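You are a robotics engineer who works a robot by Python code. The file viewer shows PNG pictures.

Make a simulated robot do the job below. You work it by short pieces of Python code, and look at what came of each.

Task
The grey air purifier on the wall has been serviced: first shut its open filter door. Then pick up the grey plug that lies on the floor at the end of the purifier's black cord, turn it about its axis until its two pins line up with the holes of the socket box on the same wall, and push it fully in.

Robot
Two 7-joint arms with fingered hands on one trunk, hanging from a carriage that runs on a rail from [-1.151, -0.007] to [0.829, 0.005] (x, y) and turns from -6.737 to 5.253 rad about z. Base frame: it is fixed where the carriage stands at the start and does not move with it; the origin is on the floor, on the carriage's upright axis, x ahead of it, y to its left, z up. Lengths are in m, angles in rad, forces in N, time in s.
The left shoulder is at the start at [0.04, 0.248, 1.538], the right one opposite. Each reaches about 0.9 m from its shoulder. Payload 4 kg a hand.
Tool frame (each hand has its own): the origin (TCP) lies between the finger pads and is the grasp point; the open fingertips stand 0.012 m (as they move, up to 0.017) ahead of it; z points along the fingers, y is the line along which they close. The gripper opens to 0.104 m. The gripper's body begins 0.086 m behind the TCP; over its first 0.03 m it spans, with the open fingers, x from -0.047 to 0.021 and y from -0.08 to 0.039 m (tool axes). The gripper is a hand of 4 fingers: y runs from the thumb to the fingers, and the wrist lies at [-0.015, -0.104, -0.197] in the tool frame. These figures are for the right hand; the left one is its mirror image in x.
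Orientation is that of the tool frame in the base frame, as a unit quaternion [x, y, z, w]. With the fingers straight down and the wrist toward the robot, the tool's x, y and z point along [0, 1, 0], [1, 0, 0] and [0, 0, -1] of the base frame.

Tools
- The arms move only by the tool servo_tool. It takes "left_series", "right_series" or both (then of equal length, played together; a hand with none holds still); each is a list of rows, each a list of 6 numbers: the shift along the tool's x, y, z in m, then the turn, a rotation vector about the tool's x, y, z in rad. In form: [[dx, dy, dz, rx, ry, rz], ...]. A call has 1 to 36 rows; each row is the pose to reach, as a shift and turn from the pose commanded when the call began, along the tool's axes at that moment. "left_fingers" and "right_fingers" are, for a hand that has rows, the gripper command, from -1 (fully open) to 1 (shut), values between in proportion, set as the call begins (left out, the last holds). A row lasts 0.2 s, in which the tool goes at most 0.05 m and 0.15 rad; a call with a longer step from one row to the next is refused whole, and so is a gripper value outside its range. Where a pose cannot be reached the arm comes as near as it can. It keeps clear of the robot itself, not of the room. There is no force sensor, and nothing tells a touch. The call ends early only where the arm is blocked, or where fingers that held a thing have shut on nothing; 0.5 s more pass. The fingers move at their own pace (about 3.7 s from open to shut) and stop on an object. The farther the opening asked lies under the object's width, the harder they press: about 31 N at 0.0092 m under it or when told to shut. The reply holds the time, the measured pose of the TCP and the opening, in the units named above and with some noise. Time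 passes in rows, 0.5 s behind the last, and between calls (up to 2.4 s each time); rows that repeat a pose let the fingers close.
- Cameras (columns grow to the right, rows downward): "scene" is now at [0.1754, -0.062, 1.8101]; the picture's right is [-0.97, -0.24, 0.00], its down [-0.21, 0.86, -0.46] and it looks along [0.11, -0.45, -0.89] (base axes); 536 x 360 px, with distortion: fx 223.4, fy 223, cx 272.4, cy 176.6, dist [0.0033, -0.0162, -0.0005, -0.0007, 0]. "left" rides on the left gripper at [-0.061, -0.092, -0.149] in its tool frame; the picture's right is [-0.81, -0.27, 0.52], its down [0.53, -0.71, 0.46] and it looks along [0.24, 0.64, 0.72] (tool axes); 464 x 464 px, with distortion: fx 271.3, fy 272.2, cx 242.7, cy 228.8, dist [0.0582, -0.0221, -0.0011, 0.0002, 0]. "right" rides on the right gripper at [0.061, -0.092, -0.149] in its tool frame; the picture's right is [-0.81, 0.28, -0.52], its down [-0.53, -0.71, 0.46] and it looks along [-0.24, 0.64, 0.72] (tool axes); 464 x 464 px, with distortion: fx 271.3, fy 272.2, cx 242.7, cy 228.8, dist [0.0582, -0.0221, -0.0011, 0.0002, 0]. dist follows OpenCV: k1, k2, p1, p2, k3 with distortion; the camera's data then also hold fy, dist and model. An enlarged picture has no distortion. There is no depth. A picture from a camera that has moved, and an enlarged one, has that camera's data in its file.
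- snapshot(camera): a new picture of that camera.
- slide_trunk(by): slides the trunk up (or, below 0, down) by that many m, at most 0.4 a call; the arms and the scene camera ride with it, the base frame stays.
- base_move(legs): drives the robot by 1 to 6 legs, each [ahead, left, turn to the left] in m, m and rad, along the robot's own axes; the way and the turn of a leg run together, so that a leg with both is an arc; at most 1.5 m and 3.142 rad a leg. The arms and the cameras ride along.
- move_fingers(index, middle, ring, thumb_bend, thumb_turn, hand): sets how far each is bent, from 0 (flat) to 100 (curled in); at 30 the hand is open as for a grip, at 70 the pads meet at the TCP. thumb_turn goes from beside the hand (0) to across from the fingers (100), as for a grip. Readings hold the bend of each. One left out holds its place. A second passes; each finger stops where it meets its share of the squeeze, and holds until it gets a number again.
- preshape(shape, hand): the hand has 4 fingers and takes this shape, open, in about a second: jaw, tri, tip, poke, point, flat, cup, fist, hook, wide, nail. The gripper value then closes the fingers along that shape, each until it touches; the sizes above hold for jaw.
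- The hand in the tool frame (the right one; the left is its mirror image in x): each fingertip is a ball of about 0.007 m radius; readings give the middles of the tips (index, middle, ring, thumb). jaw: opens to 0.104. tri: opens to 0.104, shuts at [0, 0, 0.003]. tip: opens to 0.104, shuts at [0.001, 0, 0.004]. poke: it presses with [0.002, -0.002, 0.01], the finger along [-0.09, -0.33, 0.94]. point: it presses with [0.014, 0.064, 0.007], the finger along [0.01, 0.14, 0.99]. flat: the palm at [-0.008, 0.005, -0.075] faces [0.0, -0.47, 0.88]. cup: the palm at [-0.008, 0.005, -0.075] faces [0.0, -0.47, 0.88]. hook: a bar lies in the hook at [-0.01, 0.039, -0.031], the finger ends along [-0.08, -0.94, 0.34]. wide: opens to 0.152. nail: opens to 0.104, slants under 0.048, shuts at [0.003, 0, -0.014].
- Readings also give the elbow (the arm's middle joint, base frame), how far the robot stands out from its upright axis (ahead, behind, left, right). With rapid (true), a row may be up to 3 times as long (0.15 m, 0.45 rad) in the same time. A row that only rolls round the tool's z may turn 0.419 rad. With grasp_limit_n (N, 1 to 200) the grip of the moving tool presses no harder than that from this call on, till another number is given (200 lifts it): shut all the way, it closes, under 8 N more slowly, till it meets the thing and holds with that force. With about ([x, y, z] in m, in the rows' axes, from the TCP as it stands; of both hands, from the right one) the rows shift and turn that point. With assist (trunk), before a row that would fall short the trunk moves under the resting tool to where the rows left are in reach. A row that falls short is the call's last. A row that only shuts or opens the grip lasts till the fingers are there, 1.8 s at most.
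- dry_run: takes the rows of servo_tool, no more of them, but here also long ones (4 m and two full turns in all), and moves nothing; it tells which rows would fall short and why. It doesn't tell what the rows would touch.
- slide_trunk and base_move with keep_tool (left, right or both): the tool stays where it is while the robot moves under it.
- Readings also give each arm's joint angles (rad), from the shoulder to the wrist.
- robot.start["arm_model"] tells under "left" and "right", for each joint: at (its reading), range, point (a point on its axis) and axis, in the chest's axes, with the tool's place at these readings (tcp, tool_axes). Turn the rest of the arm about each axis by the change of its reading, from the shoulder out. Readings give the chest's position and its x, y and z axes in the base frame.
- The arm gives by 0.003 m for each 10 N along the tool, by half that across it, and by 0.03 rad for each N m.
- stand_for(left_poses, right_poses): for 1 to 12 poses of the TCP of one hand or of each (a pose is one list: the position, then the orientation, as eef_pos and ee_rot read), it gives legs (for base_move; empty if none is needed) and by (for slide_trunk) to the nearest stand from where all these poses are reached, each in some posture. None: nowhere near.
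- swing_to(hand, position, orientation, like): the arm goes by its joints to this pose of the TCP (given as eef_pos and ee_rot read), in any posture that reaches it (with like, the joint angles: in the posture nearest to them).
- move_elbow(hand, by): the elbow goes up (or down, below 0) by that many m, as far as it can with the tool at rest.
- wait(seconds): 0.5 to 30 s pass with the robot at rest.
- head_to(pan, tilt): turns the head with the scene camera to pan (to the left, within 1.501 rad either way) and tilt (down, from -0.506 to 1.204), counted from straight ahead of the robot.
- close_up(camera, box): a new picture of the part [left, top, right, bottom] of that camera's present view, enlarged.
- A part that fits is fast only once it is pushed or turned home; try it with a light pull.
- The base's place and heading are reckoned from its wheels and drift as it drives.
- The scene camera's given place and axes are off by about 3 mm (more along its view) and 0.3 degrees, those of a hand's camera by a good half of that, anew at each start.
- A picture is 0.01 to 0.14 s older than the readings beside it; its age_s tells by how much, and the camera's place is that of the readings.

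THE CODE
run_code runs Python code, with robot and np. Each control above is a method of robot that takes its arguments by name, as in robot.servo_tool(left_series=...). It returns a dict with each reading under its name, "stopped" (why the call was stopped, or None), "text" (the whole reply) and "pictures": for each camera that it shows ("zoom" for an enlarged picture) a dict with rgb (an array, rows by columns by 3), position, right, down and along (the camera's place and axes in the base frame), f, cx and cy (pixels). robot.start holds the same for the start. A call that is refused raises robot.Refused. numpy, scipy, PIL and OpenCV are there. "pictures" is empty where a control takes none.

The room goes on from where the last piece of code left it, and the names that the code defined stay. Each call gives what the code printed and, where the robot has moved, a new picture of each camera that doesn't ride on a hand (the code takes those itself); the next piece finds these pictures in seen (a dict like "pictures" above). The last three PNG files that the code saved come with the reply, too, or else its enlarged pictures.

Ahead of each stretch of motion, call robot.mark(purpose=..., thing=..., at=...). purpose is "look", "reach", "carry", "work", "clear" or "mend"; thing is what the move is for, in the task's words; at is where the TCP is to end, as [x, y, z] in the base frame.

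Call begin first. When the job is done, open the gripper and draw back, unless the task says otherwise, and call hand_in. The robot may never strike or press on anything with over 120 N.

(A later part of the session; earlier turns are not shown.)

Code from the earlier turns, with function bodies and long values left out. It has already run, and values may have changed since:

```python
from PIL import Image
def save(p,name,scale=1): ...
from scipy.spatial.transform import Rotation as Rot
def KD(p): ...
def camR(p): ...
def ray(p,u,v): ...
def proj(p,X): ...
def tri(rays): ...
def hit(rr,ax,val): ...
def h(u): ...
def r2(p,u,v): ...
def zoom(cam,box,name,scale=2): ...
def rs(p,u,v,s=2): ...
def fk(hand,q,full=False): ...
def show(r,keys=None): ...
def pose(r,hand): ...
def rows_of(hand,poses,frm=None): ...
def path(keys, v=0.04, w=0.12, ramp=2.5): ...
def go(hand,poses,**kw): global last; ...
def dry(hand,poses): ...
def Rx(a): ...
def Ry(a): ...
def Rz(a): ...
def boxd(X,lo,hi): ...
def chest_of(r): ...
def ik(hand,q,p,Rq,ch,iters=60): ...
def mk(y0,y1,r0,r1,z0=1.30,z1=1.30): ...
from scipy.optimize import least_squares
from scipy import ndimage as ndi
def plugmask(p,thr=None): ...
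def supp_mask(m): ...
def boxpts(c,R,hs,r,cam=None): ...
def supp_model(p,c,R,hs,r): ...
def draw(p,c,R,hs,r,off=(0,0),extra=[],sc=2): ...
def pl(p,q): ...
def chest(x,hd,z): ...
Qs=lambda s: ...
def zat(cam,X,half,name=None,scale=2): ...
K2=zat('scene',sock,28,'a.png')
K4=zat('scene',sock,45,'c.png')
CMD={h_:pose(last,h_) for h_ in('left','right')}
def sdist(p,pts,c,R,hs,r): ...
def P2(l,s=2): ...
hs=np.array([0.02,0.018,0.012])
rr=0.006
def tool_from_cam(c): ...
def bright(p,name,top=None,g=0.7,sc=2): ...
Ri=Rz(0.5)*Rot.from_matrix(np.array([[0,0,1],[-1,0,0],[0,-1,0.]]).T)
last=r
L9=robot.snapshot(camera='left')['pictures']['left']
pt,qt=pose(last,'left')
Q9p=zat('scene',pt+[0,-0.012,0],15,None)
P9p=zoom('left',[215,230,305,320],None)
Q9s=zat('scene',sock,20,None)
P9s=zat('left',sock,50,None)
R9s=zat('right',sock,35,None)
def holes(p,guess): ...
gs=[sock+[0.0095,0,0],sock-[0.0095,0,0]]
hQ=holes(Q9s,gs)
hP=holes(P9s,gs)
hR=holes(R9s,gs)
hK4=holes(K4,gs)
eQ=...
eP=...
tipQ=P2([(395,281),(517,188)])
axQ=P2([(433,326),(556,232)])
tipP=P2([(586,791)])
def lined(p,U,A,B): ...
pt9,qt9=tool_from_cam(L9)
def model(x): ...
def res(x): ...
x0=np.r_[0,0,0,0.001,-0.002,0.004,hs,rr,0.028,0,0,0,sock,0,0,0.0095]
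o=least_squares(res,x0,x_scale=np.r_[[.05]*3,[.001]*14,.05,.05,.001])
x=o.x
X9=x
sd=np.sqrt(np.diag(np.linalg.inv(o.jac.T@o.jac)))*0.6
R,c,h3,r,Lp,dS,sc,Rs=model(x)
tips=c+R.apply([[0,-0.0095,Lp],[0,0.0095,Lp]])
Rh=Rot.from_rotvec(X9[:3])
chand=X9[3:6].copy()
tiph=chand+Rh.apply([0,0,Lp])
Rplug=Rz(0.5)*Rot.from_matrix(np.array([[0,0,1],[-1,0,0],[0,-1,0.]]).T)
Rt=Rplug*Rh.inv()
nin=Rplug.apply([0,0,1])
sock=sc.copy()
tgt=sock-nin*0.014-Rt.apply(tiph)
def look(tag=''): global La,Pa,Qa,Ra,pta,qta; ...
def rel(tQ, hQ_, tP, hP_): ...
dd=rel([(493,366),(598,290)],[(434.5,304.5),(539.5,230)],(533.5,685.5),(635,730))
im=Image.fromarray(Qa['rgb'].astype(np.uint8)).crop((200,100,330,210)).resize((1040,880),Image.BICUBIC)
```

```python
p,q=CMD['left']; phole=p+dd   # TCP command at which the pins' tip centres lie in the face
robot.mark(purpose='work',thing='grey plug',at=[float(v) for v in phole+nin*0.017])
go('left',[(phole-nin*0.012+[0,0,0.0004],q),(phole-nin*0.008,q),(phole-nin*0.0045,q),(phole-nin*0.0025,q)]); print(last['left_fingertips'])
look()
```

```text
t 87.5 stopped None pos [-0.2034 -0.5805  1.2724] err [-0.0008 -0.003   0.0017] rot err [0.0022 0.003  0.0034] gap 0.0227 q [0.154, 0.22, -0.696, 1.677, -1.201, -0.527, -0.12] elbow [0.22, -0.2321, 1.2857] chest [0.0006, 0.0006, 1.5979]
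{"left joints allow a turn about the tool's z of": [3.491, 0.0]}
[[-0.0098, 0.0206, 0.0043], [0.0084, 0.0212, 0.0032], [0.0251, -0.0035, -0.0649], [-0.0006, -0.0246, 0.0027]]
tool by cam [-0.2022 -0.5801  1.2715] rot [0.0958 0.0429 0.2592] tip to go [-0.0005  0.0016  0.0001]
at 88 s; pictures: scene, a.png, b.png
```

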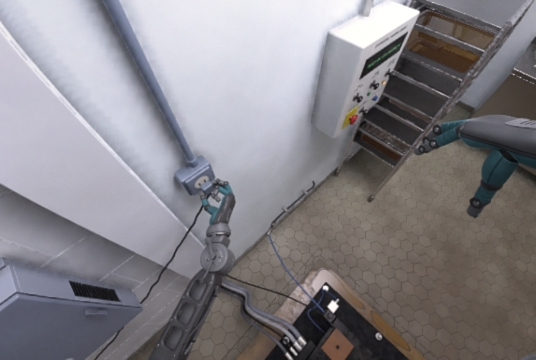

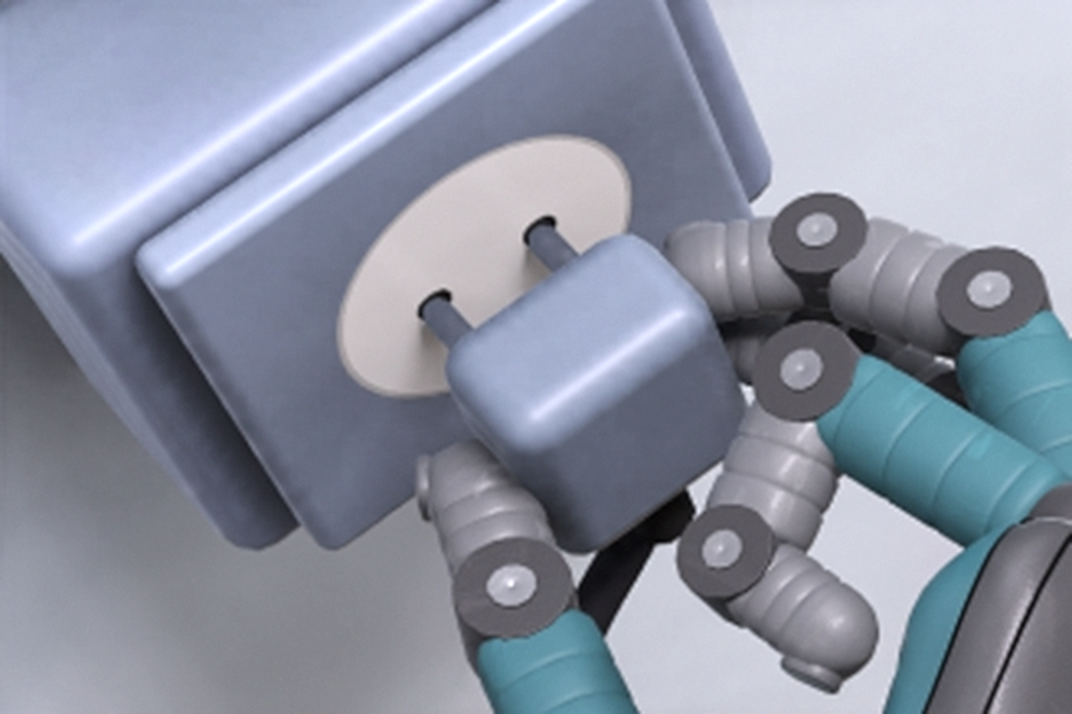

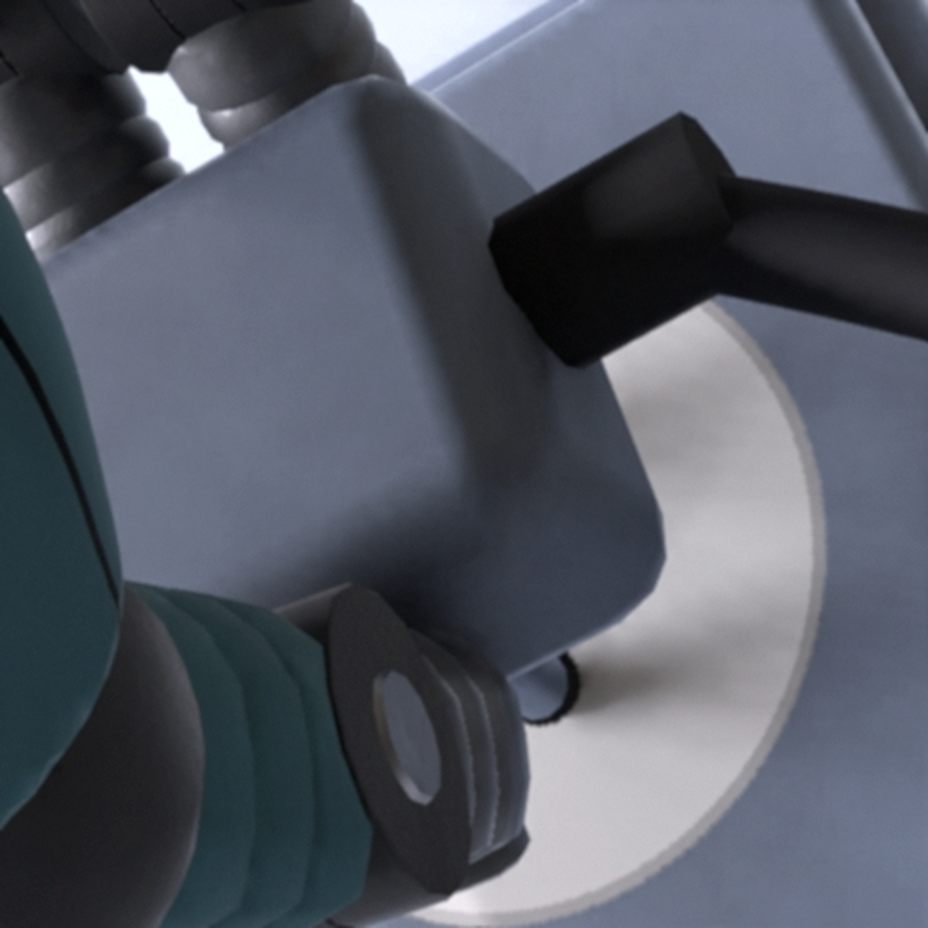

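```python
p,q=CMD['left']; pmouth=pta.copy(); cmouth=p.copy(); Qm,Pm=Qa,Pa
go('left',path([(p,q),(p+nin*0.021,q)],v=0.003,ramp=2)); print(last['left_fingertips'])
look(); print('advanced',(pta-pmouth)*1e3)
Ra=zat('right',sock+[0,0.012,0],28,None); bright(Ra,'c.png',g=1)
```

```text
t 92.4 stopped None pos [-0.2041 -0.5938  1.2711] err [-0.0017  0.0047  0.0004] rot err [0.0022 0.003  0.0034] gap 0.0243 q [0.182, 0.218, -0.684, 1.642, -1.194, -0.504, -0.106] elbow [0.2192, -0.2422, 1.2864] chest [0.0006, 0.001, 1.597]
{"left joints allow a turn about the tool's z of": [3.316, 0.0]}
[[-0.0091, 0.0195, 0.0046], [0.0078, 0.0193, 0.0029], [0.0251, -0.0035, -0.0649], [-0.0003, -0.0248, 0.003]]
tool by cam [-0.2043 -0.5915  1.2708] rot [0.1359 0.1778 0.1908] tip to go [0.0016 0.013  0.0008]
advanced [ -2.0269 -11.4382  -0.6936]
at 92 s; pictures: scene, a.png, b.png, c.png
```

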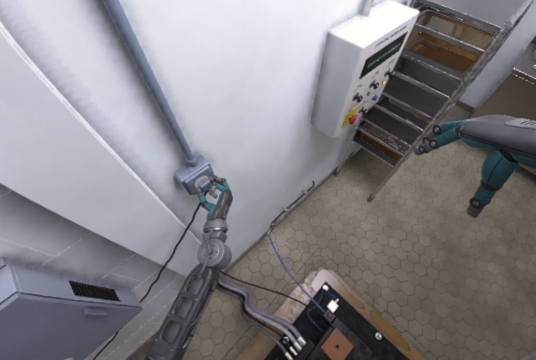

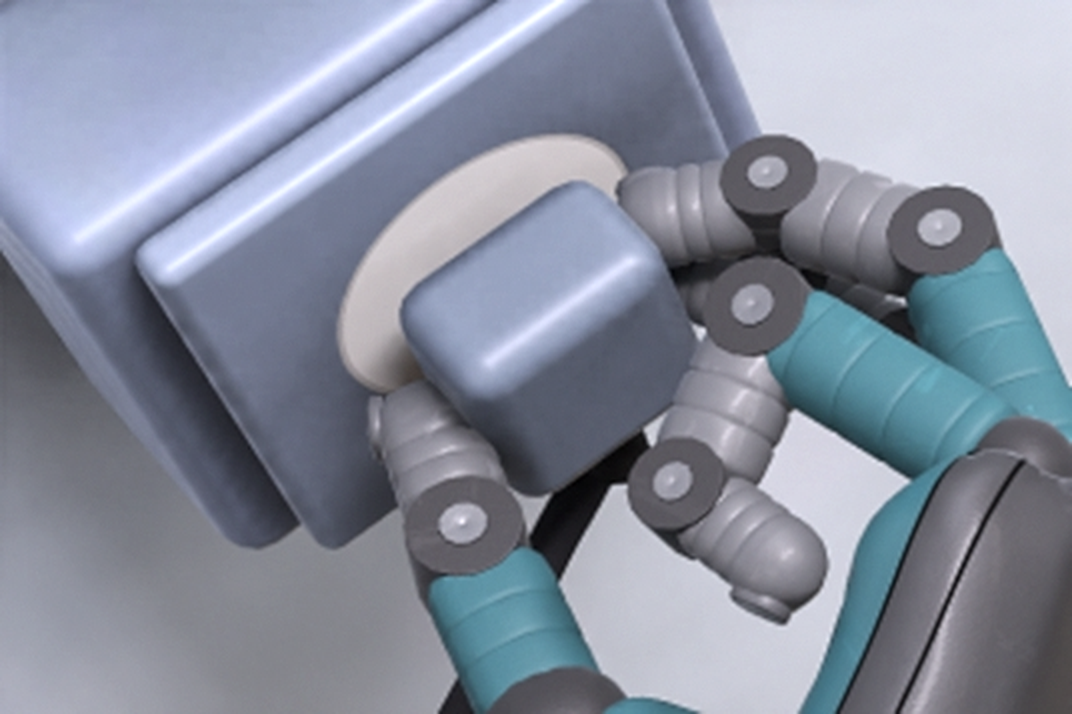

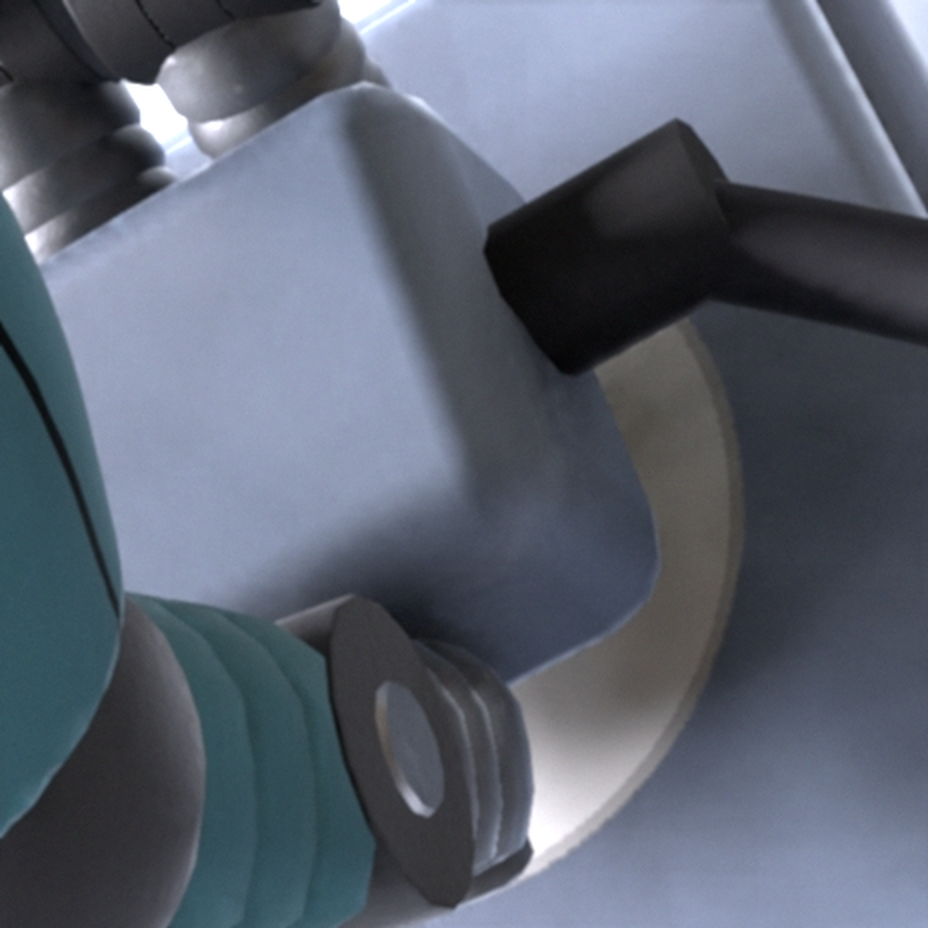

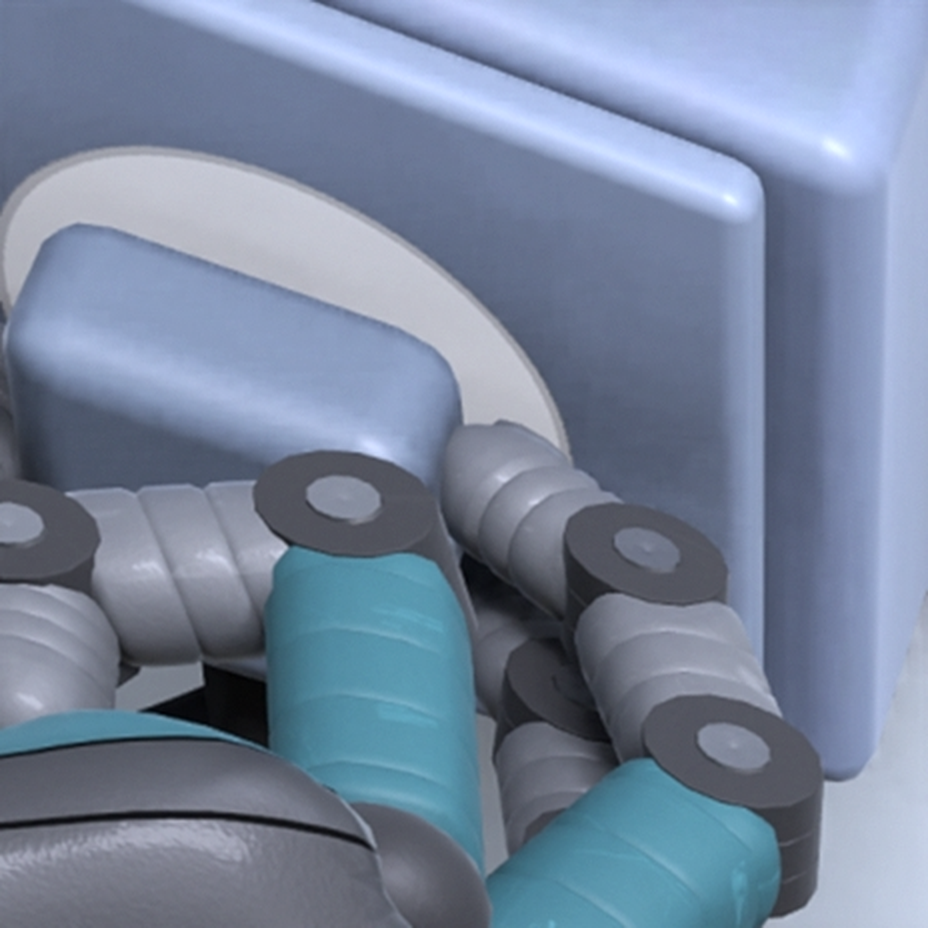

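```python
def disc_edge(p,ctr,rad,angs,rng=0.004):
    # outer edge of the beige disc along radial lines
    a=p['rgb'].astype(float); s=ndi.gaussian_filter((a[...,0]-a[...,2])/(a.mean(2)+10),0.8); out=[]
    for t in np.radians(angs):
        rs_=np.linspace(rad-rng,rad+rng,81); X=ctr+Rz(0.5).apply(np.c_[rs_*np.cos(t),0*rs_,rs_*np.sin(t)]); U=proj(p,X)
        if U.min()<1 or U[:,0].max()>a.shape[1]-2 or U[:,1].max()>a.shape[0]-2: continue
        v=ndi.map_coordinates(s,[U[:,1],U[:,0]],order=1); g=ndi.gaussian_filter1d(v,3,order=1); out.append(U[np.argmin(g[5:-5])+5])
    return np.array(out)
def onplane(p,U,y): return np.array([hit(ray(p,*u),1,y) for u in U])
def circ(X,R=None):
    o=least_squares(lambda v:np.hypot(X[:,0]-v[0],X[:,2]-v[1])-(R or v[2]),[sock[0],sock[2],0.026],loss='soft_l1',f_scale=0.0002,x_scale=0.001); return o.x,np.std(o.fun)
print('disc',circ(onplane(P9s,disc_edge(P9s,sock,0.026,np.arange(0,360,10)),sock[1])))
sQ=onplane(Qm,P2([(434.5,304.5),(539.5,230)]),sock[1]+dS[1]).mean(0)
def depthQ(p,pts,tilt=False):
    def mdl(v):
        R=Rplug*Rot.from_rotvec([v[1],v[2],v[3]]); return sQ+Rplug.apply([v[4],v[5],0])-R.apply([0,0,v[0]+h3[2]]),R
    f=lambda v:np.r_[sdist(p,P2(pts),*mdl(v),h3,X9[9])/0.6,v[1:4]/0.02,v[4:6]/0.0003]
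    o=least_squares(f,[0.003,0,0,0,0,0],x_scale=[.001,.02,.02,.02,.001,.001]); print('gap mm',o.x[0]*1e3,'tilt',np.degrees(o.x[1:4]),o.x[4:]*1e3,o.fun.round(1)); return mdl(o.x)
cm,Rm=depthQ(Qm,[(446,375),(455,345),(480,324),(540,282),(605,240),(630,234),(660,250),(700,290),(745,405),(725,460),(660,508),(600,548),(580,552),(466,432)])
cc,Rc=depthQ(Qa,[(401,318),(410,292),(435,272),(490,233),(550,190),(576,181),(605,194),(650,237),(697,355),(660,415),(610,453),(565,486),(538,495),(420,372)])
Image.fromarray(draw(Qa,cc,Rc,h3,X9[9])).save('a.png'); Image.fromarray(draw(Qm,cm,Rm,h3,X9[9])).save('b.png')
```

```text
disc (array([-0.2027,  1.2728,  0.0253]), np.float64(4.532034691739052e-05))
gap mm 18.296268963945767 tilt [-0.0789  0.0984  2.4768] [ 0.0446 -0.3737] [ 0.8 -1.3 -0.5  0.6 -0.5  0.4  0.8  2.2 -0.4  0.2  1.7  0.2 -2.1  4.3 -0.1  0.1  2.2  0.1 -1.2]
gap mm 5.493995341073731 tilt [1.2173 2.0407 1.8491] [-0.1072 -0.5034] [-0.5 -0.8 -0.5 -0.2  0.4  0.6 -0.7  1.  -2.   0.2  1.1  1.2 -2.6  1.7  1.1  1.8  1.6 -0.4 -1.7]
at 92 s; pictures: a.png, b.png
```

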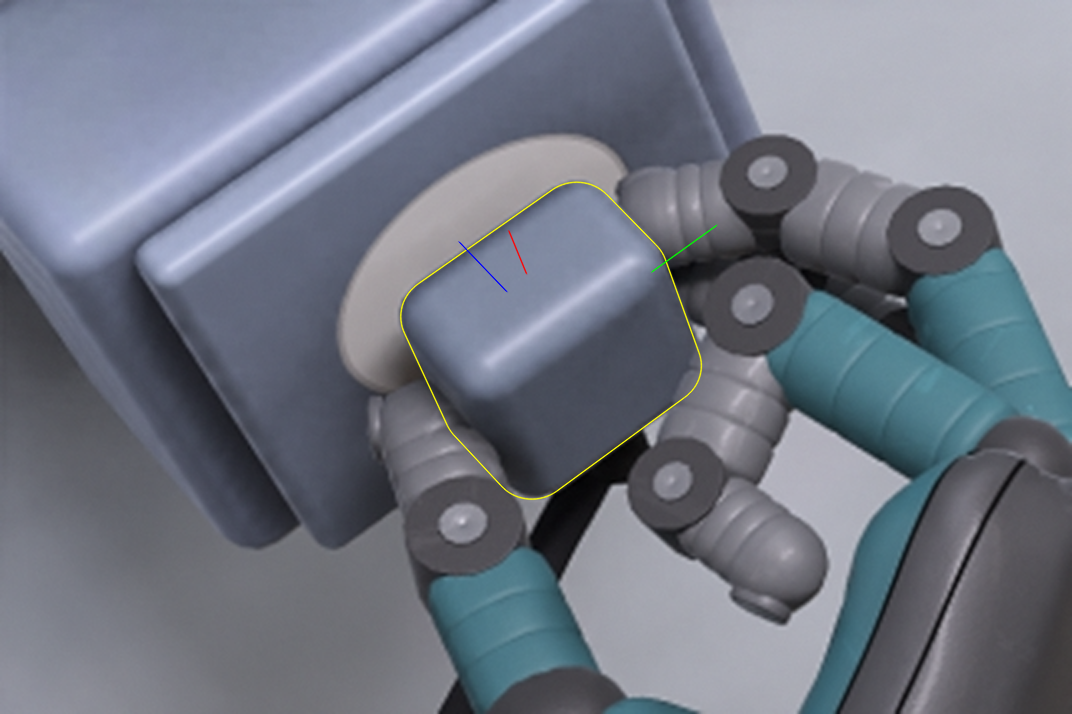

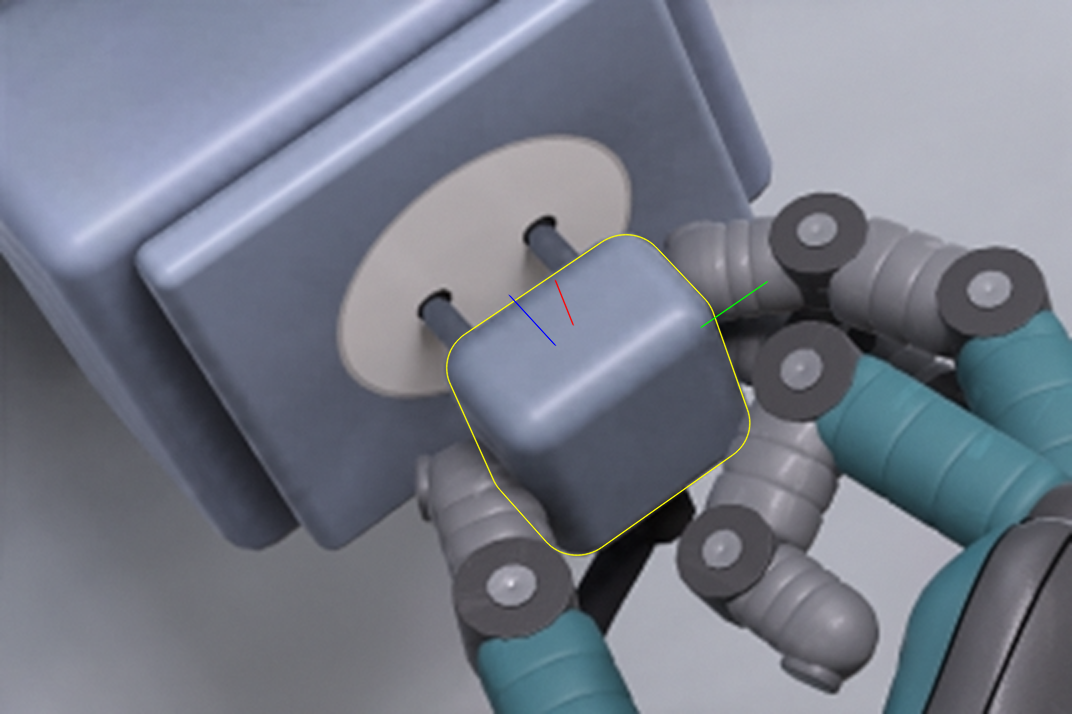

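```python
p,q=CMD['left']; Q1,P1=Qa,Pa
go('left',path([(p,q),(p+nin*0.008+[0.0008,0,0],q)],v=0.002,ramp=1)); print(last['left_fingertips'])
look(); print('advanced',(pta-pmouth)*1e3)
Ra=zat('right',sock+[0,0.012,0],28,None); bright(Ra,'c.png',g=1)
```

```text
t 93.8 stopped None pos [-0.2053 -0.5955  1.2707] err [-0.0038  0.011  -0.    ] rot err [0.0011 0.004  0.0004] gap 0.0248 q [0.188, 0.216, -0.681, 1.634, -1.192, -0.497, -0.105] elbow [0.2157, -0.2443, 1.2864] chest [0.0002, 0.0007, 1.5964]
{"left joints allow a turn about the tool's z of": [3.142, 0.0]}
[[-0.0087, 0.0184, 0.0036], [0.0093, 0.0188, 0.0019], [0.0251, -0.0035, -0.0649], [0.0006, -0.0262, 0.0028]]
tool by cam [-0.205  -0.5942  1.2698] rot [ 0.2331  0.2033 -0.0269] tip to go [0.0024 0.0157 0.0019]
advanced [ -2.7626 -14.1068  -1.7041]
at 94 s; pictures: scene, a.png, b.png, c.png
```

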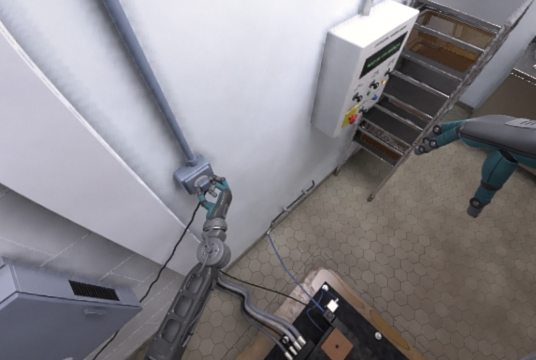

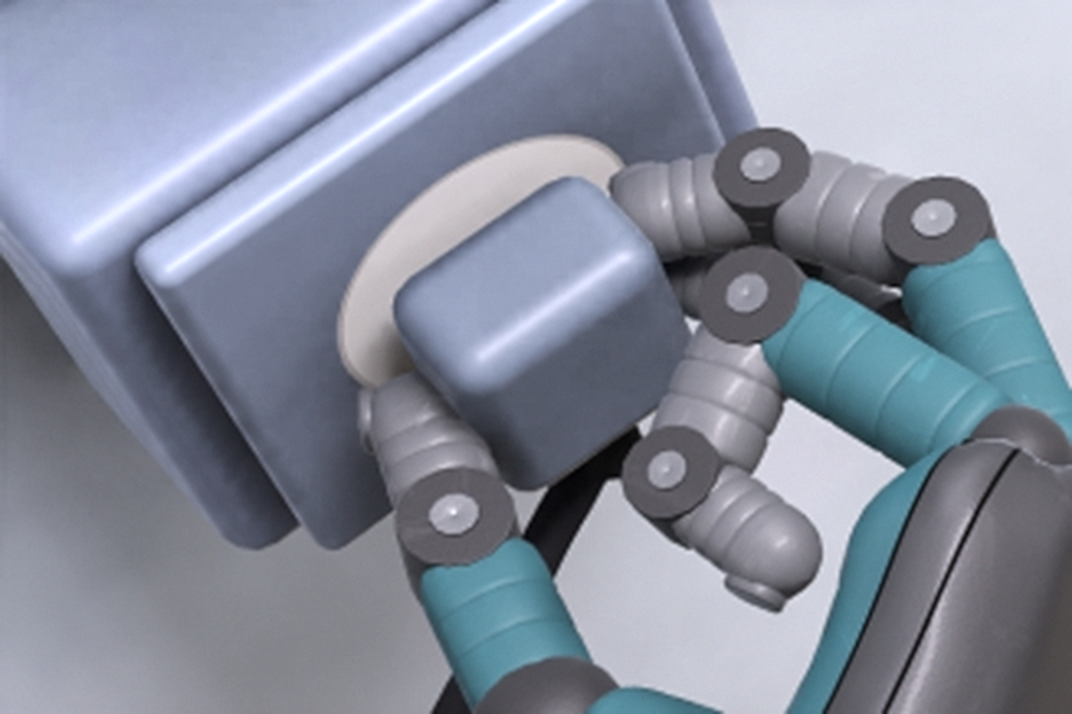

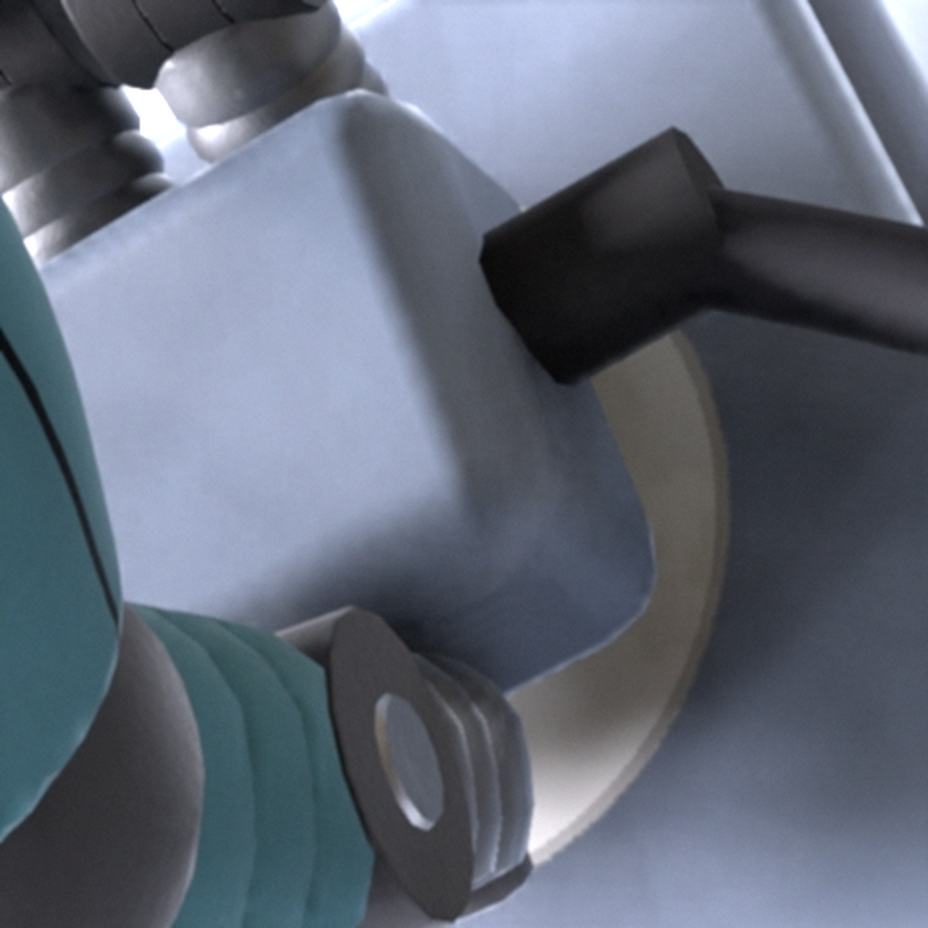

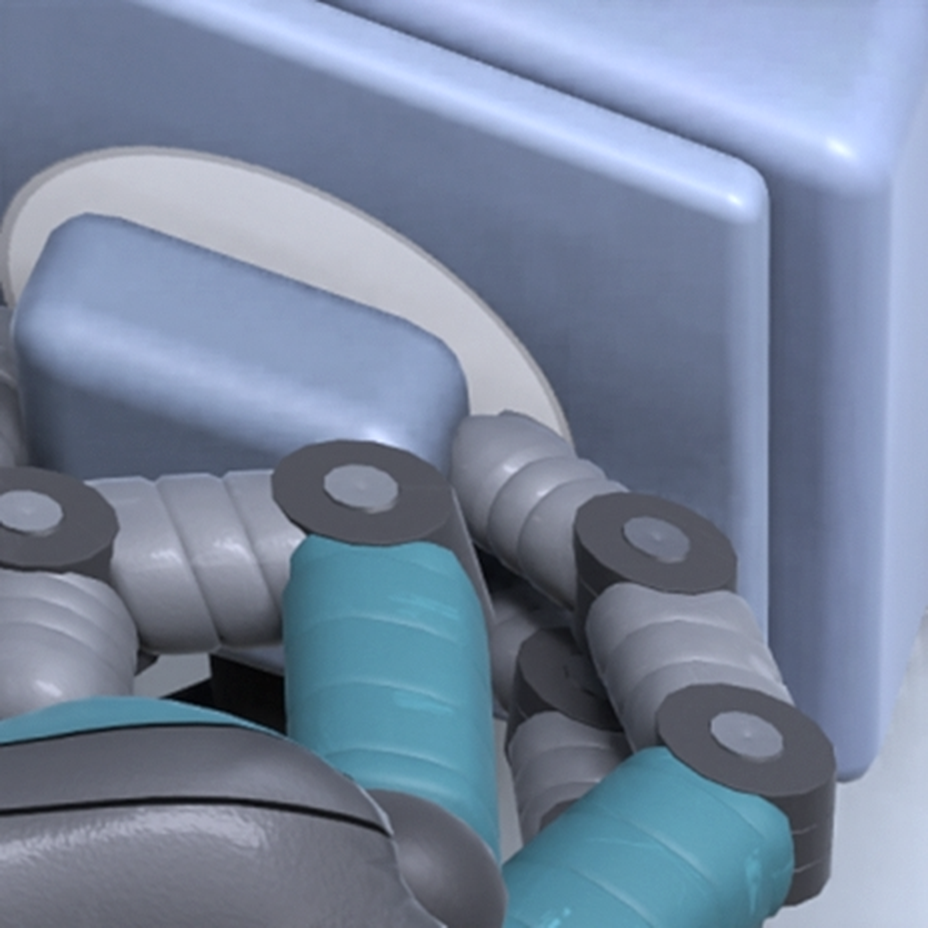

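```python
from scipy.spatial import ConvexHull
def cam_off(p,angs,d0):
    U=disc_edge(p,sock+d0,0.0253,angs,rng=0.003); c,sdv=circ(onplane(p,U,sock[1]+d0[1]),0.0253)
    return np.array([c[0]-sock[0],d0[1],c[1]-sock[2]]),sdv
def snap(p,pts,c,R,w=3):
    # move hand-picked outline points onto the nearest edge
    a=ndi.gaussian_filter(p['rgb'].astype(float),(0.7,0.7,0)); U=P2(pts); eq=ConvexHull(proj(p,boxpts(c,R,h3,X9[9],p))).equations; out=[]
    for u in U:
        n=eq[np.argmax(eq[:,:2]@u+eq[:,2]),:2]; t=np.linspace(-w-2,w+2,int(20*(w+2))+1); g=0
        V=sum(np.stack([ndi.map_coordinates(a[...,k],[u[1]+t*n[1]+s*n[0],u[0]+t*n[0]-s*n[1]],order=1) for k in range(3)]) for s in(-1,0,1))
        g=np.linalg.norm(ndi.gaussian_filter1d(V,5,order=1,axis=1),axis=0); g[np.abs(t)>w]=0; out.append(u+t[np.argmax(g)]*n)
    return np.array(out)
def fit3(obs,g0=0.003):
    def mdl(v):
        R=Rplug*Rot.from_rotvec(v[1:4]); return sock+Rplug.apply([v[4],v[5],0])-R.apply([0,0,v[0]+h3[2]]),R
    c,R=mdl(np.r_[g0,0,0,0,0,0]); E=[snap(p,pts,c+d,R,2) for p,d,pts in obs]
    def f(v):
        c,R=mdl(v); return np.concatenate([sdist(p,e,c+d,R,h3,X9[9]) for (p,d,_),e in zip(obs,E)])
    o=least_squares(f,[g0,0,0,0,0,0],x_scale=[.001,.02,.02,.02,.001,.001],loss='soft_l1',f_scale=0.7)
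    print('gap mm %.2f'%(o.x[0]*1e3),'tilt(yaw,pitch,roll)',np.degrees(o.x[1:4]),'lateral mm',o.x[4:]*1e3,'rms',o.fun.std().round(2)); return mdl(o.x)
oP,s1=cam_off(Pa,np.arange(-85,0,5),np.zeros(3)); oQ,s2=cam_off(Qa,np.arange(0,165,8),sQ-sock); 
dR=onplane(R9s,hR,sock[1]).mean(0)-sock; oR,s3=cam_off(Ra,np.arange(45,165,8),dR); print(oP,s1,oQ,s2,oR,s3)
obs=[(Qa,oQ,[(394,310),(403,285),(430,265),(485,227),(545,186),(572,177),(600,190),(645,235),(672,300),(688,345),(645,416),(605,445),(560,480),(532,490),(412,365)]),
 (Pa,oP,[(45,266),(110,226),(190,178),(270,129),(320,100),(360,90),(410,105),(450,142),(500,185),(598,395),(622,450),(645,512),(654,560),(643,606),(610,640),(560,667),(515,690)]),
 (Ra,oR,[(52,232),(88,213),(130,221),(200,247),(300,283),(400,318),(445,342),(465,375),(35,268),(22,298)])]
cc,Rc=fit3(obs)
for (p,d,_),n in zip(obs,'abc'): Image.fromarray(draw(p,cc+d,Rc,h3,X9[9])).save(n+'.png')
```

```text
[-0.0007  0.     -0.0012] 2.5223464957269195e-05 [-0.0039 -0.0007 -0.0005] 5.343184789317498e-05 [0.0001 0.     0.003 ] 2.9718293431688323e-05
gap mm 3.85 tilt(yaw,pitch,roll) [-0.5286  0.8674 -0.1616] lateral mm [-0.4182 -0.1142] rms 1.02
at 94 s; pictures: a.png, b.png, c.png
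```

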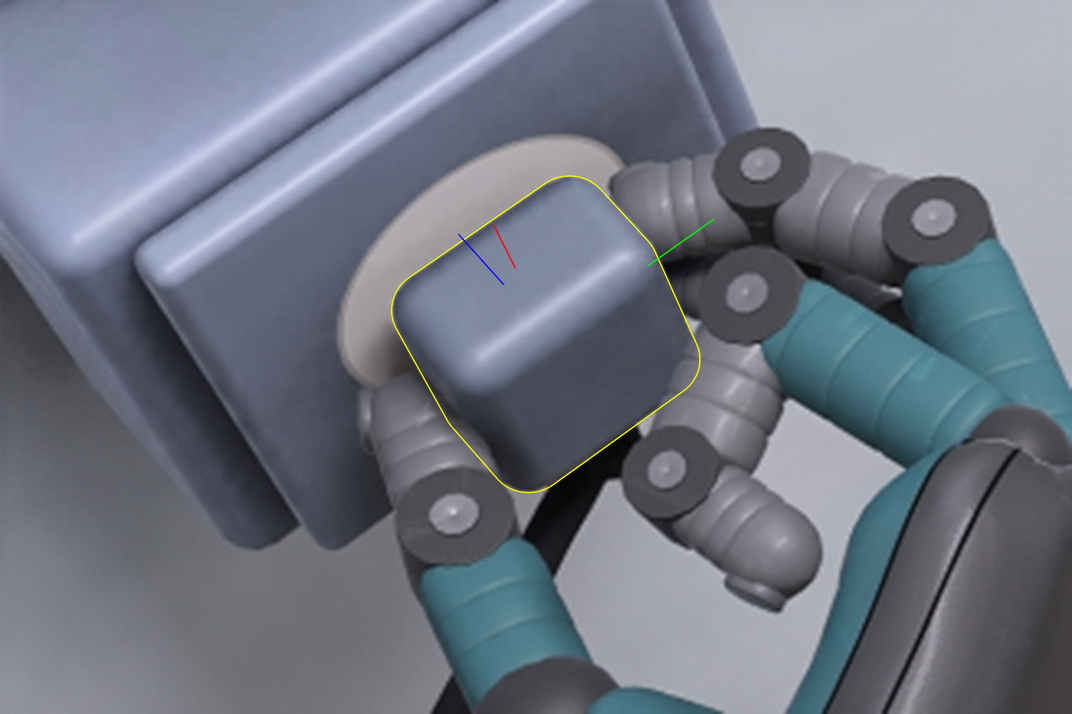

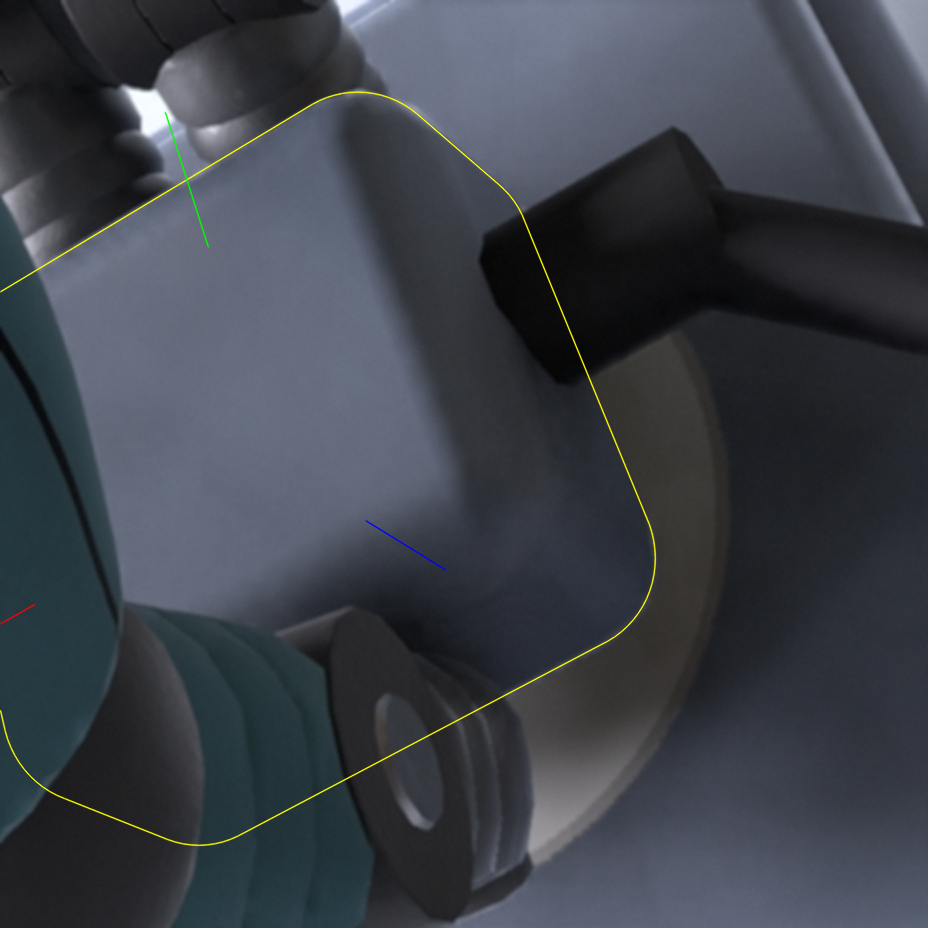

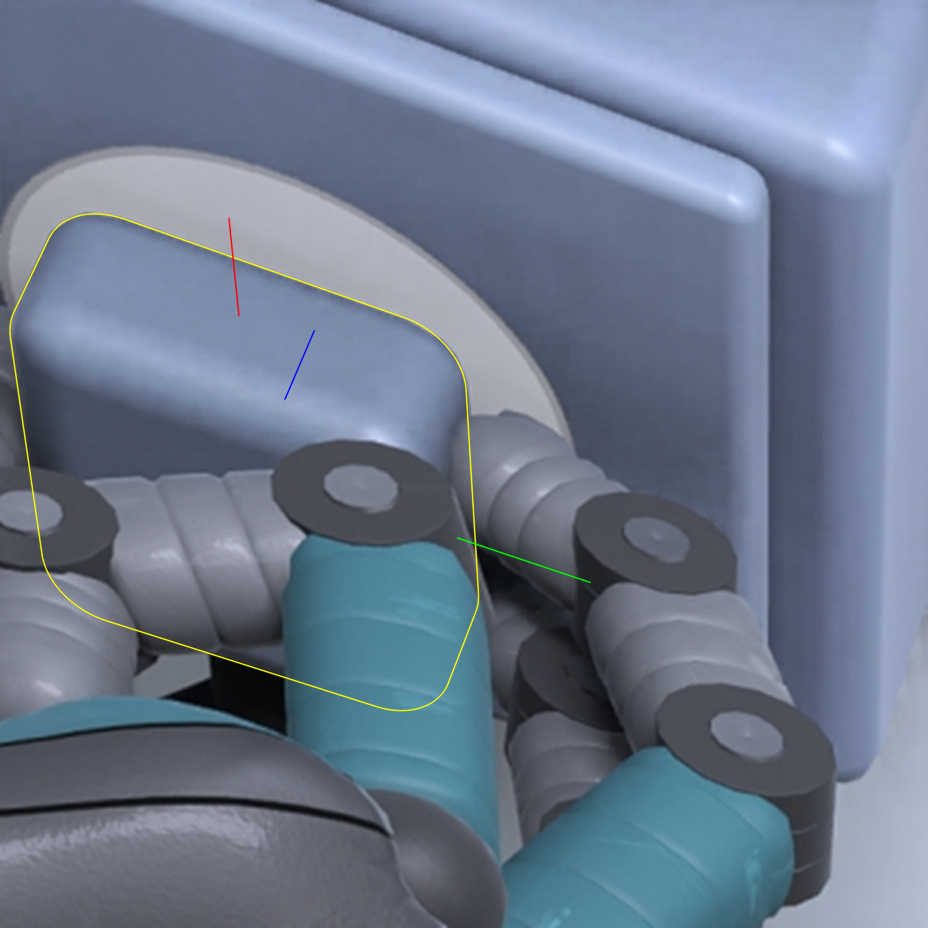

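```python
p,q=CMD['left']; Q2,P2_,R2_=Qa,Pa,Ra
go('left',[(p+nin*0.0005+[-0.0014,0,-0.0003],q),(p+nin*0.001+[-0.0028,0,-0.0007],q),(p+nin*0.002+[-0.0028,0,-0.0007],q),(p+nin*0.003+[-0.0028,0,-0.0007],q)]); print(last['left_fingertips'])
look(); print('advanced',(pta-pmouth)*1e3)
Ra=zat('right',sock+[0,0.012,0],28,None); bright(Ra,'c.png',g=1)
```

```text
t 95.0 stopped None pos [-0.2059 -0.6003  1.2706] err [-0.0016  0.0092  0.0006] rot err [0.0022 0.007  0.0074] gap 0.0253 q [0.197, 0.208, -0.677, 1.616, -1.203, -0.496, -0.093] elbow [0.2085, -0.2447, 1.2868] chest [0.0004, 0.0006, 1.5964]
{"left joints allow a turn about the tool's z of": [3.142, 0.0]}
[[-0.0087, 0.0171, 0.0041], [0.0093, 0.0173, 0.001], [0.0251, -0.0035, -0.0649], [0.0015, -0.0266, 0.0029]]
tool by cam [-0.2056 -0.5979  1.2697] rot [0.1302 0.2356 0.3765] tip to go [0.0028 0.0194 0.0019]
advanced [ -3.3801 -17.8198  -1.7903]
at 95 s; pictures: scene, a.png, b.png, c.png
```

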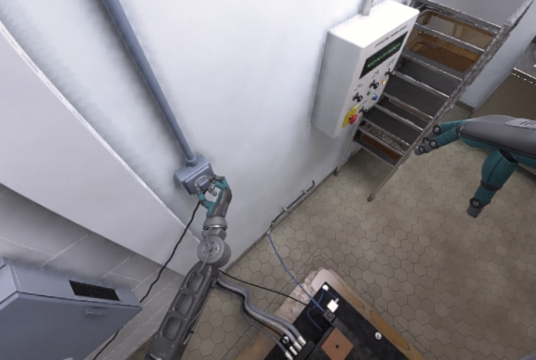

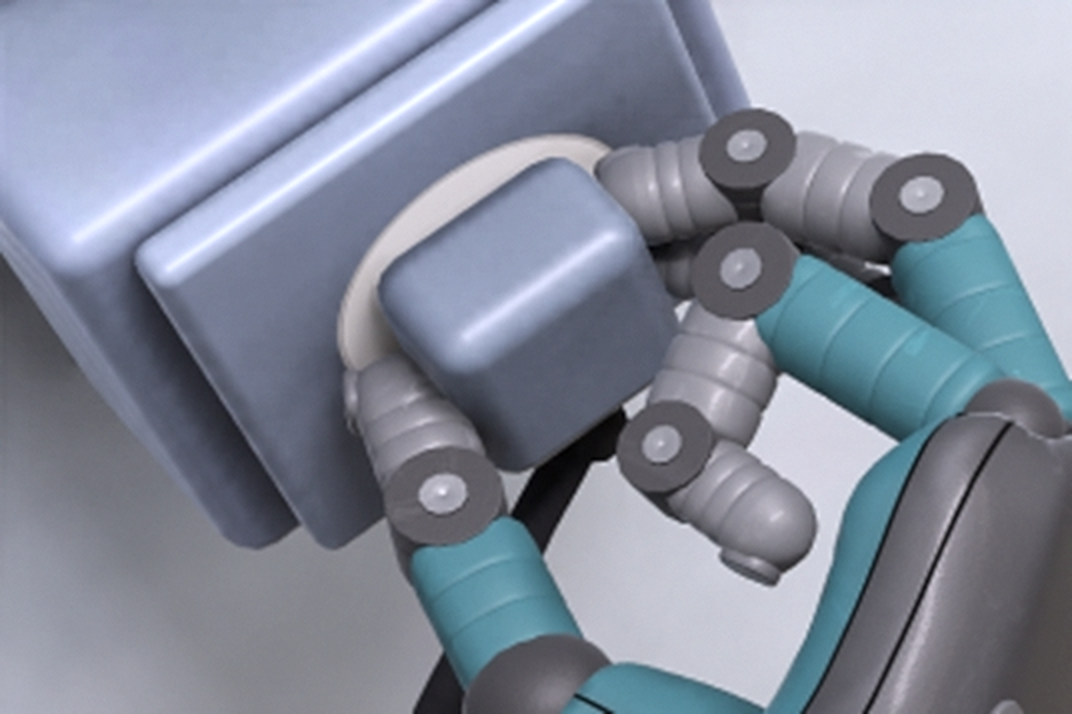

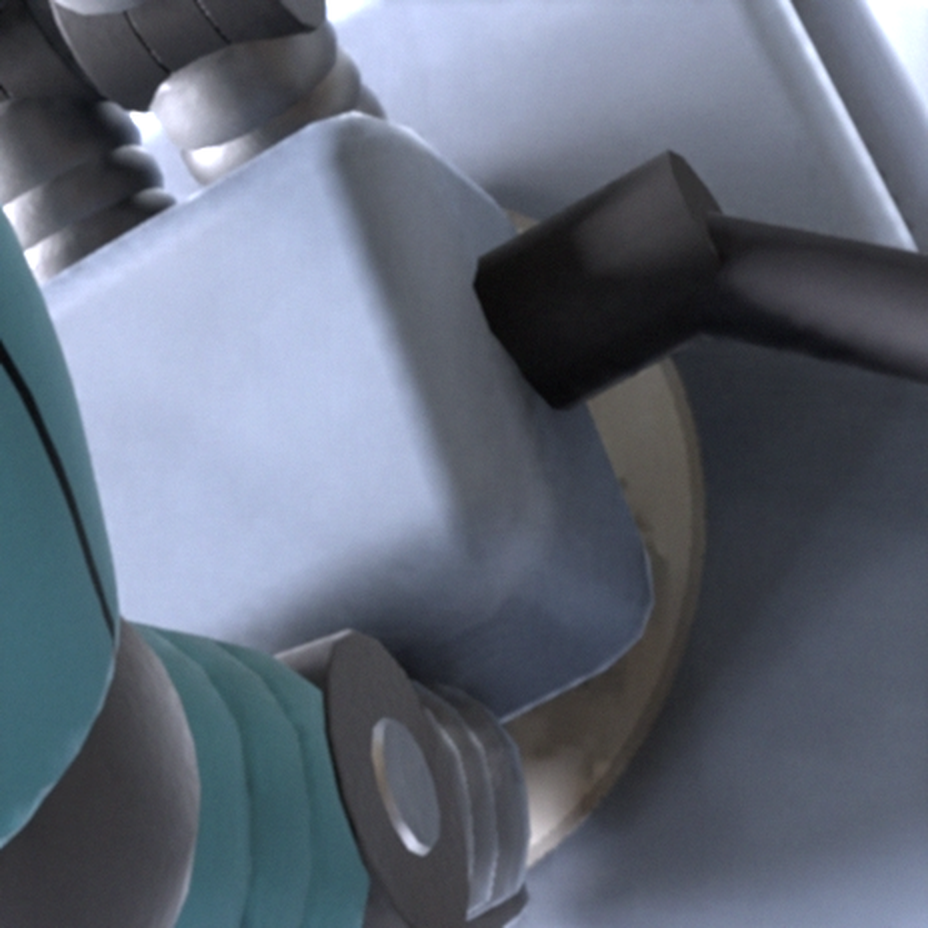

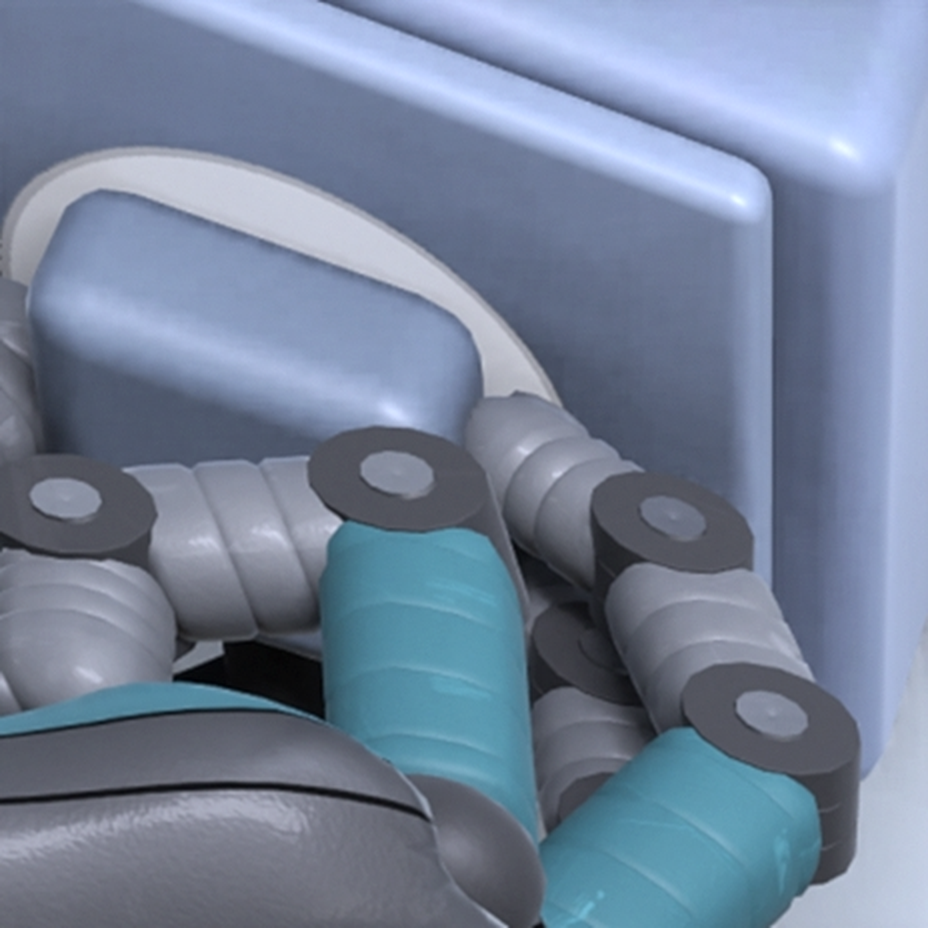

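```python
Q3,P3_,R3_=Qa,Pa,Ra
oP,s1=cam_off(Pa,np.arange(-80,-10,5),oP); oQ,s2=cam_off(Qa,np.arange(0,150,8),sQ-sock); oR,s3=cam_off(Ra,np.arange(45,160,8),dR); print(oP,s1,oQ,s2,oR,s3)
obs=[(Qa,oQ,[(379,293),(389,266),(416,246),(471,208),(531,166),(557,157),(585,170),(630,214),(655,265),(678,330),(640,390),(590,427),(546,461),(518,471),(398,348)]),
 (Pa,oP,[(45,284),(110,243),(190,196),(270,148),(315,122),(355,113),(405,127),(445,161),(495,202),(592,415),(618,472),(642,535),(652,585),(642,632),(606,666),(556,694),(512,716)]),
 (Ra,oR,[(66,208),(100,190),(142,197),(212,223),(312,259),(412,293),(460,320),(480,355),(48,245),(35,275)])]
cc,Rc=fit3(obs,0.0)
```

```text
[ 0.0001  0.     -0.0006] 4.342184093125562e-05 [-0.0038 -0.0007 -0.0008] 5.646183100094617e-05 [0.0003 0.     0.0027] 2.322353221337744e-05
gap mm -0.16 tilt(yaw,pitch,roll) [-0.4229  0.5271  0.1852] lateral mm [-0.2999  0.0048] rms 0.83
at 95 s; pictures: none, as the robot has not moved
```

```python
p,q=CMD['left']; phome=pta.copy(); cpress=p.copy()
pn=cmouth+nin*0.0172+[-0.0008,0,-0.0003]
go('left',path([(p,q),(pn,q)],v=0.004,ramp=2)); print(last['left_fingertips'])
look(); print('moved',(pta-phome)*1e3,'lead over aim',(pta-pn)*1e3)
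Ra=zat('right',sock+[0,0.012,0],28,None); bright(Ra,'c.png',g=1)
```

```text
t 96.2 stopped None pos [-0.2053 -0.5973  1.2717] err [-0.0021 -0.0026  0.0013] rot err [0.0022 0.001  0.0054] gap 0.023 q [0.188, 0.215, -0.679, 1.634, -1.187, -0.501, -0.113] elbow [0.214, -0.2411, 1.2867] chest [-0.0005, -0.0004, 1.5978]
{"left joints allow a turn about the tool's z of": [3.316, 0.0]}
[[-0.0085, 0.0184, 0.0039], [0.0084, 0.0195, 0.0024], [0.0251, -0.0035, -0.0649], [-0.0004, -0.0253, 0.0025]]
tool by cam [-0.204  -0.5971  1.272 ] rot [0.1138 0.1667 0.2544] tip to go [ 0.0013  0.0186 -0.0003]
moved [1.606  0.8072 2.2363] lead over aim [-0.7978 -2.4003  1.5656]
at 96 s; pictures: scene, a.png, b.png, c.png
```

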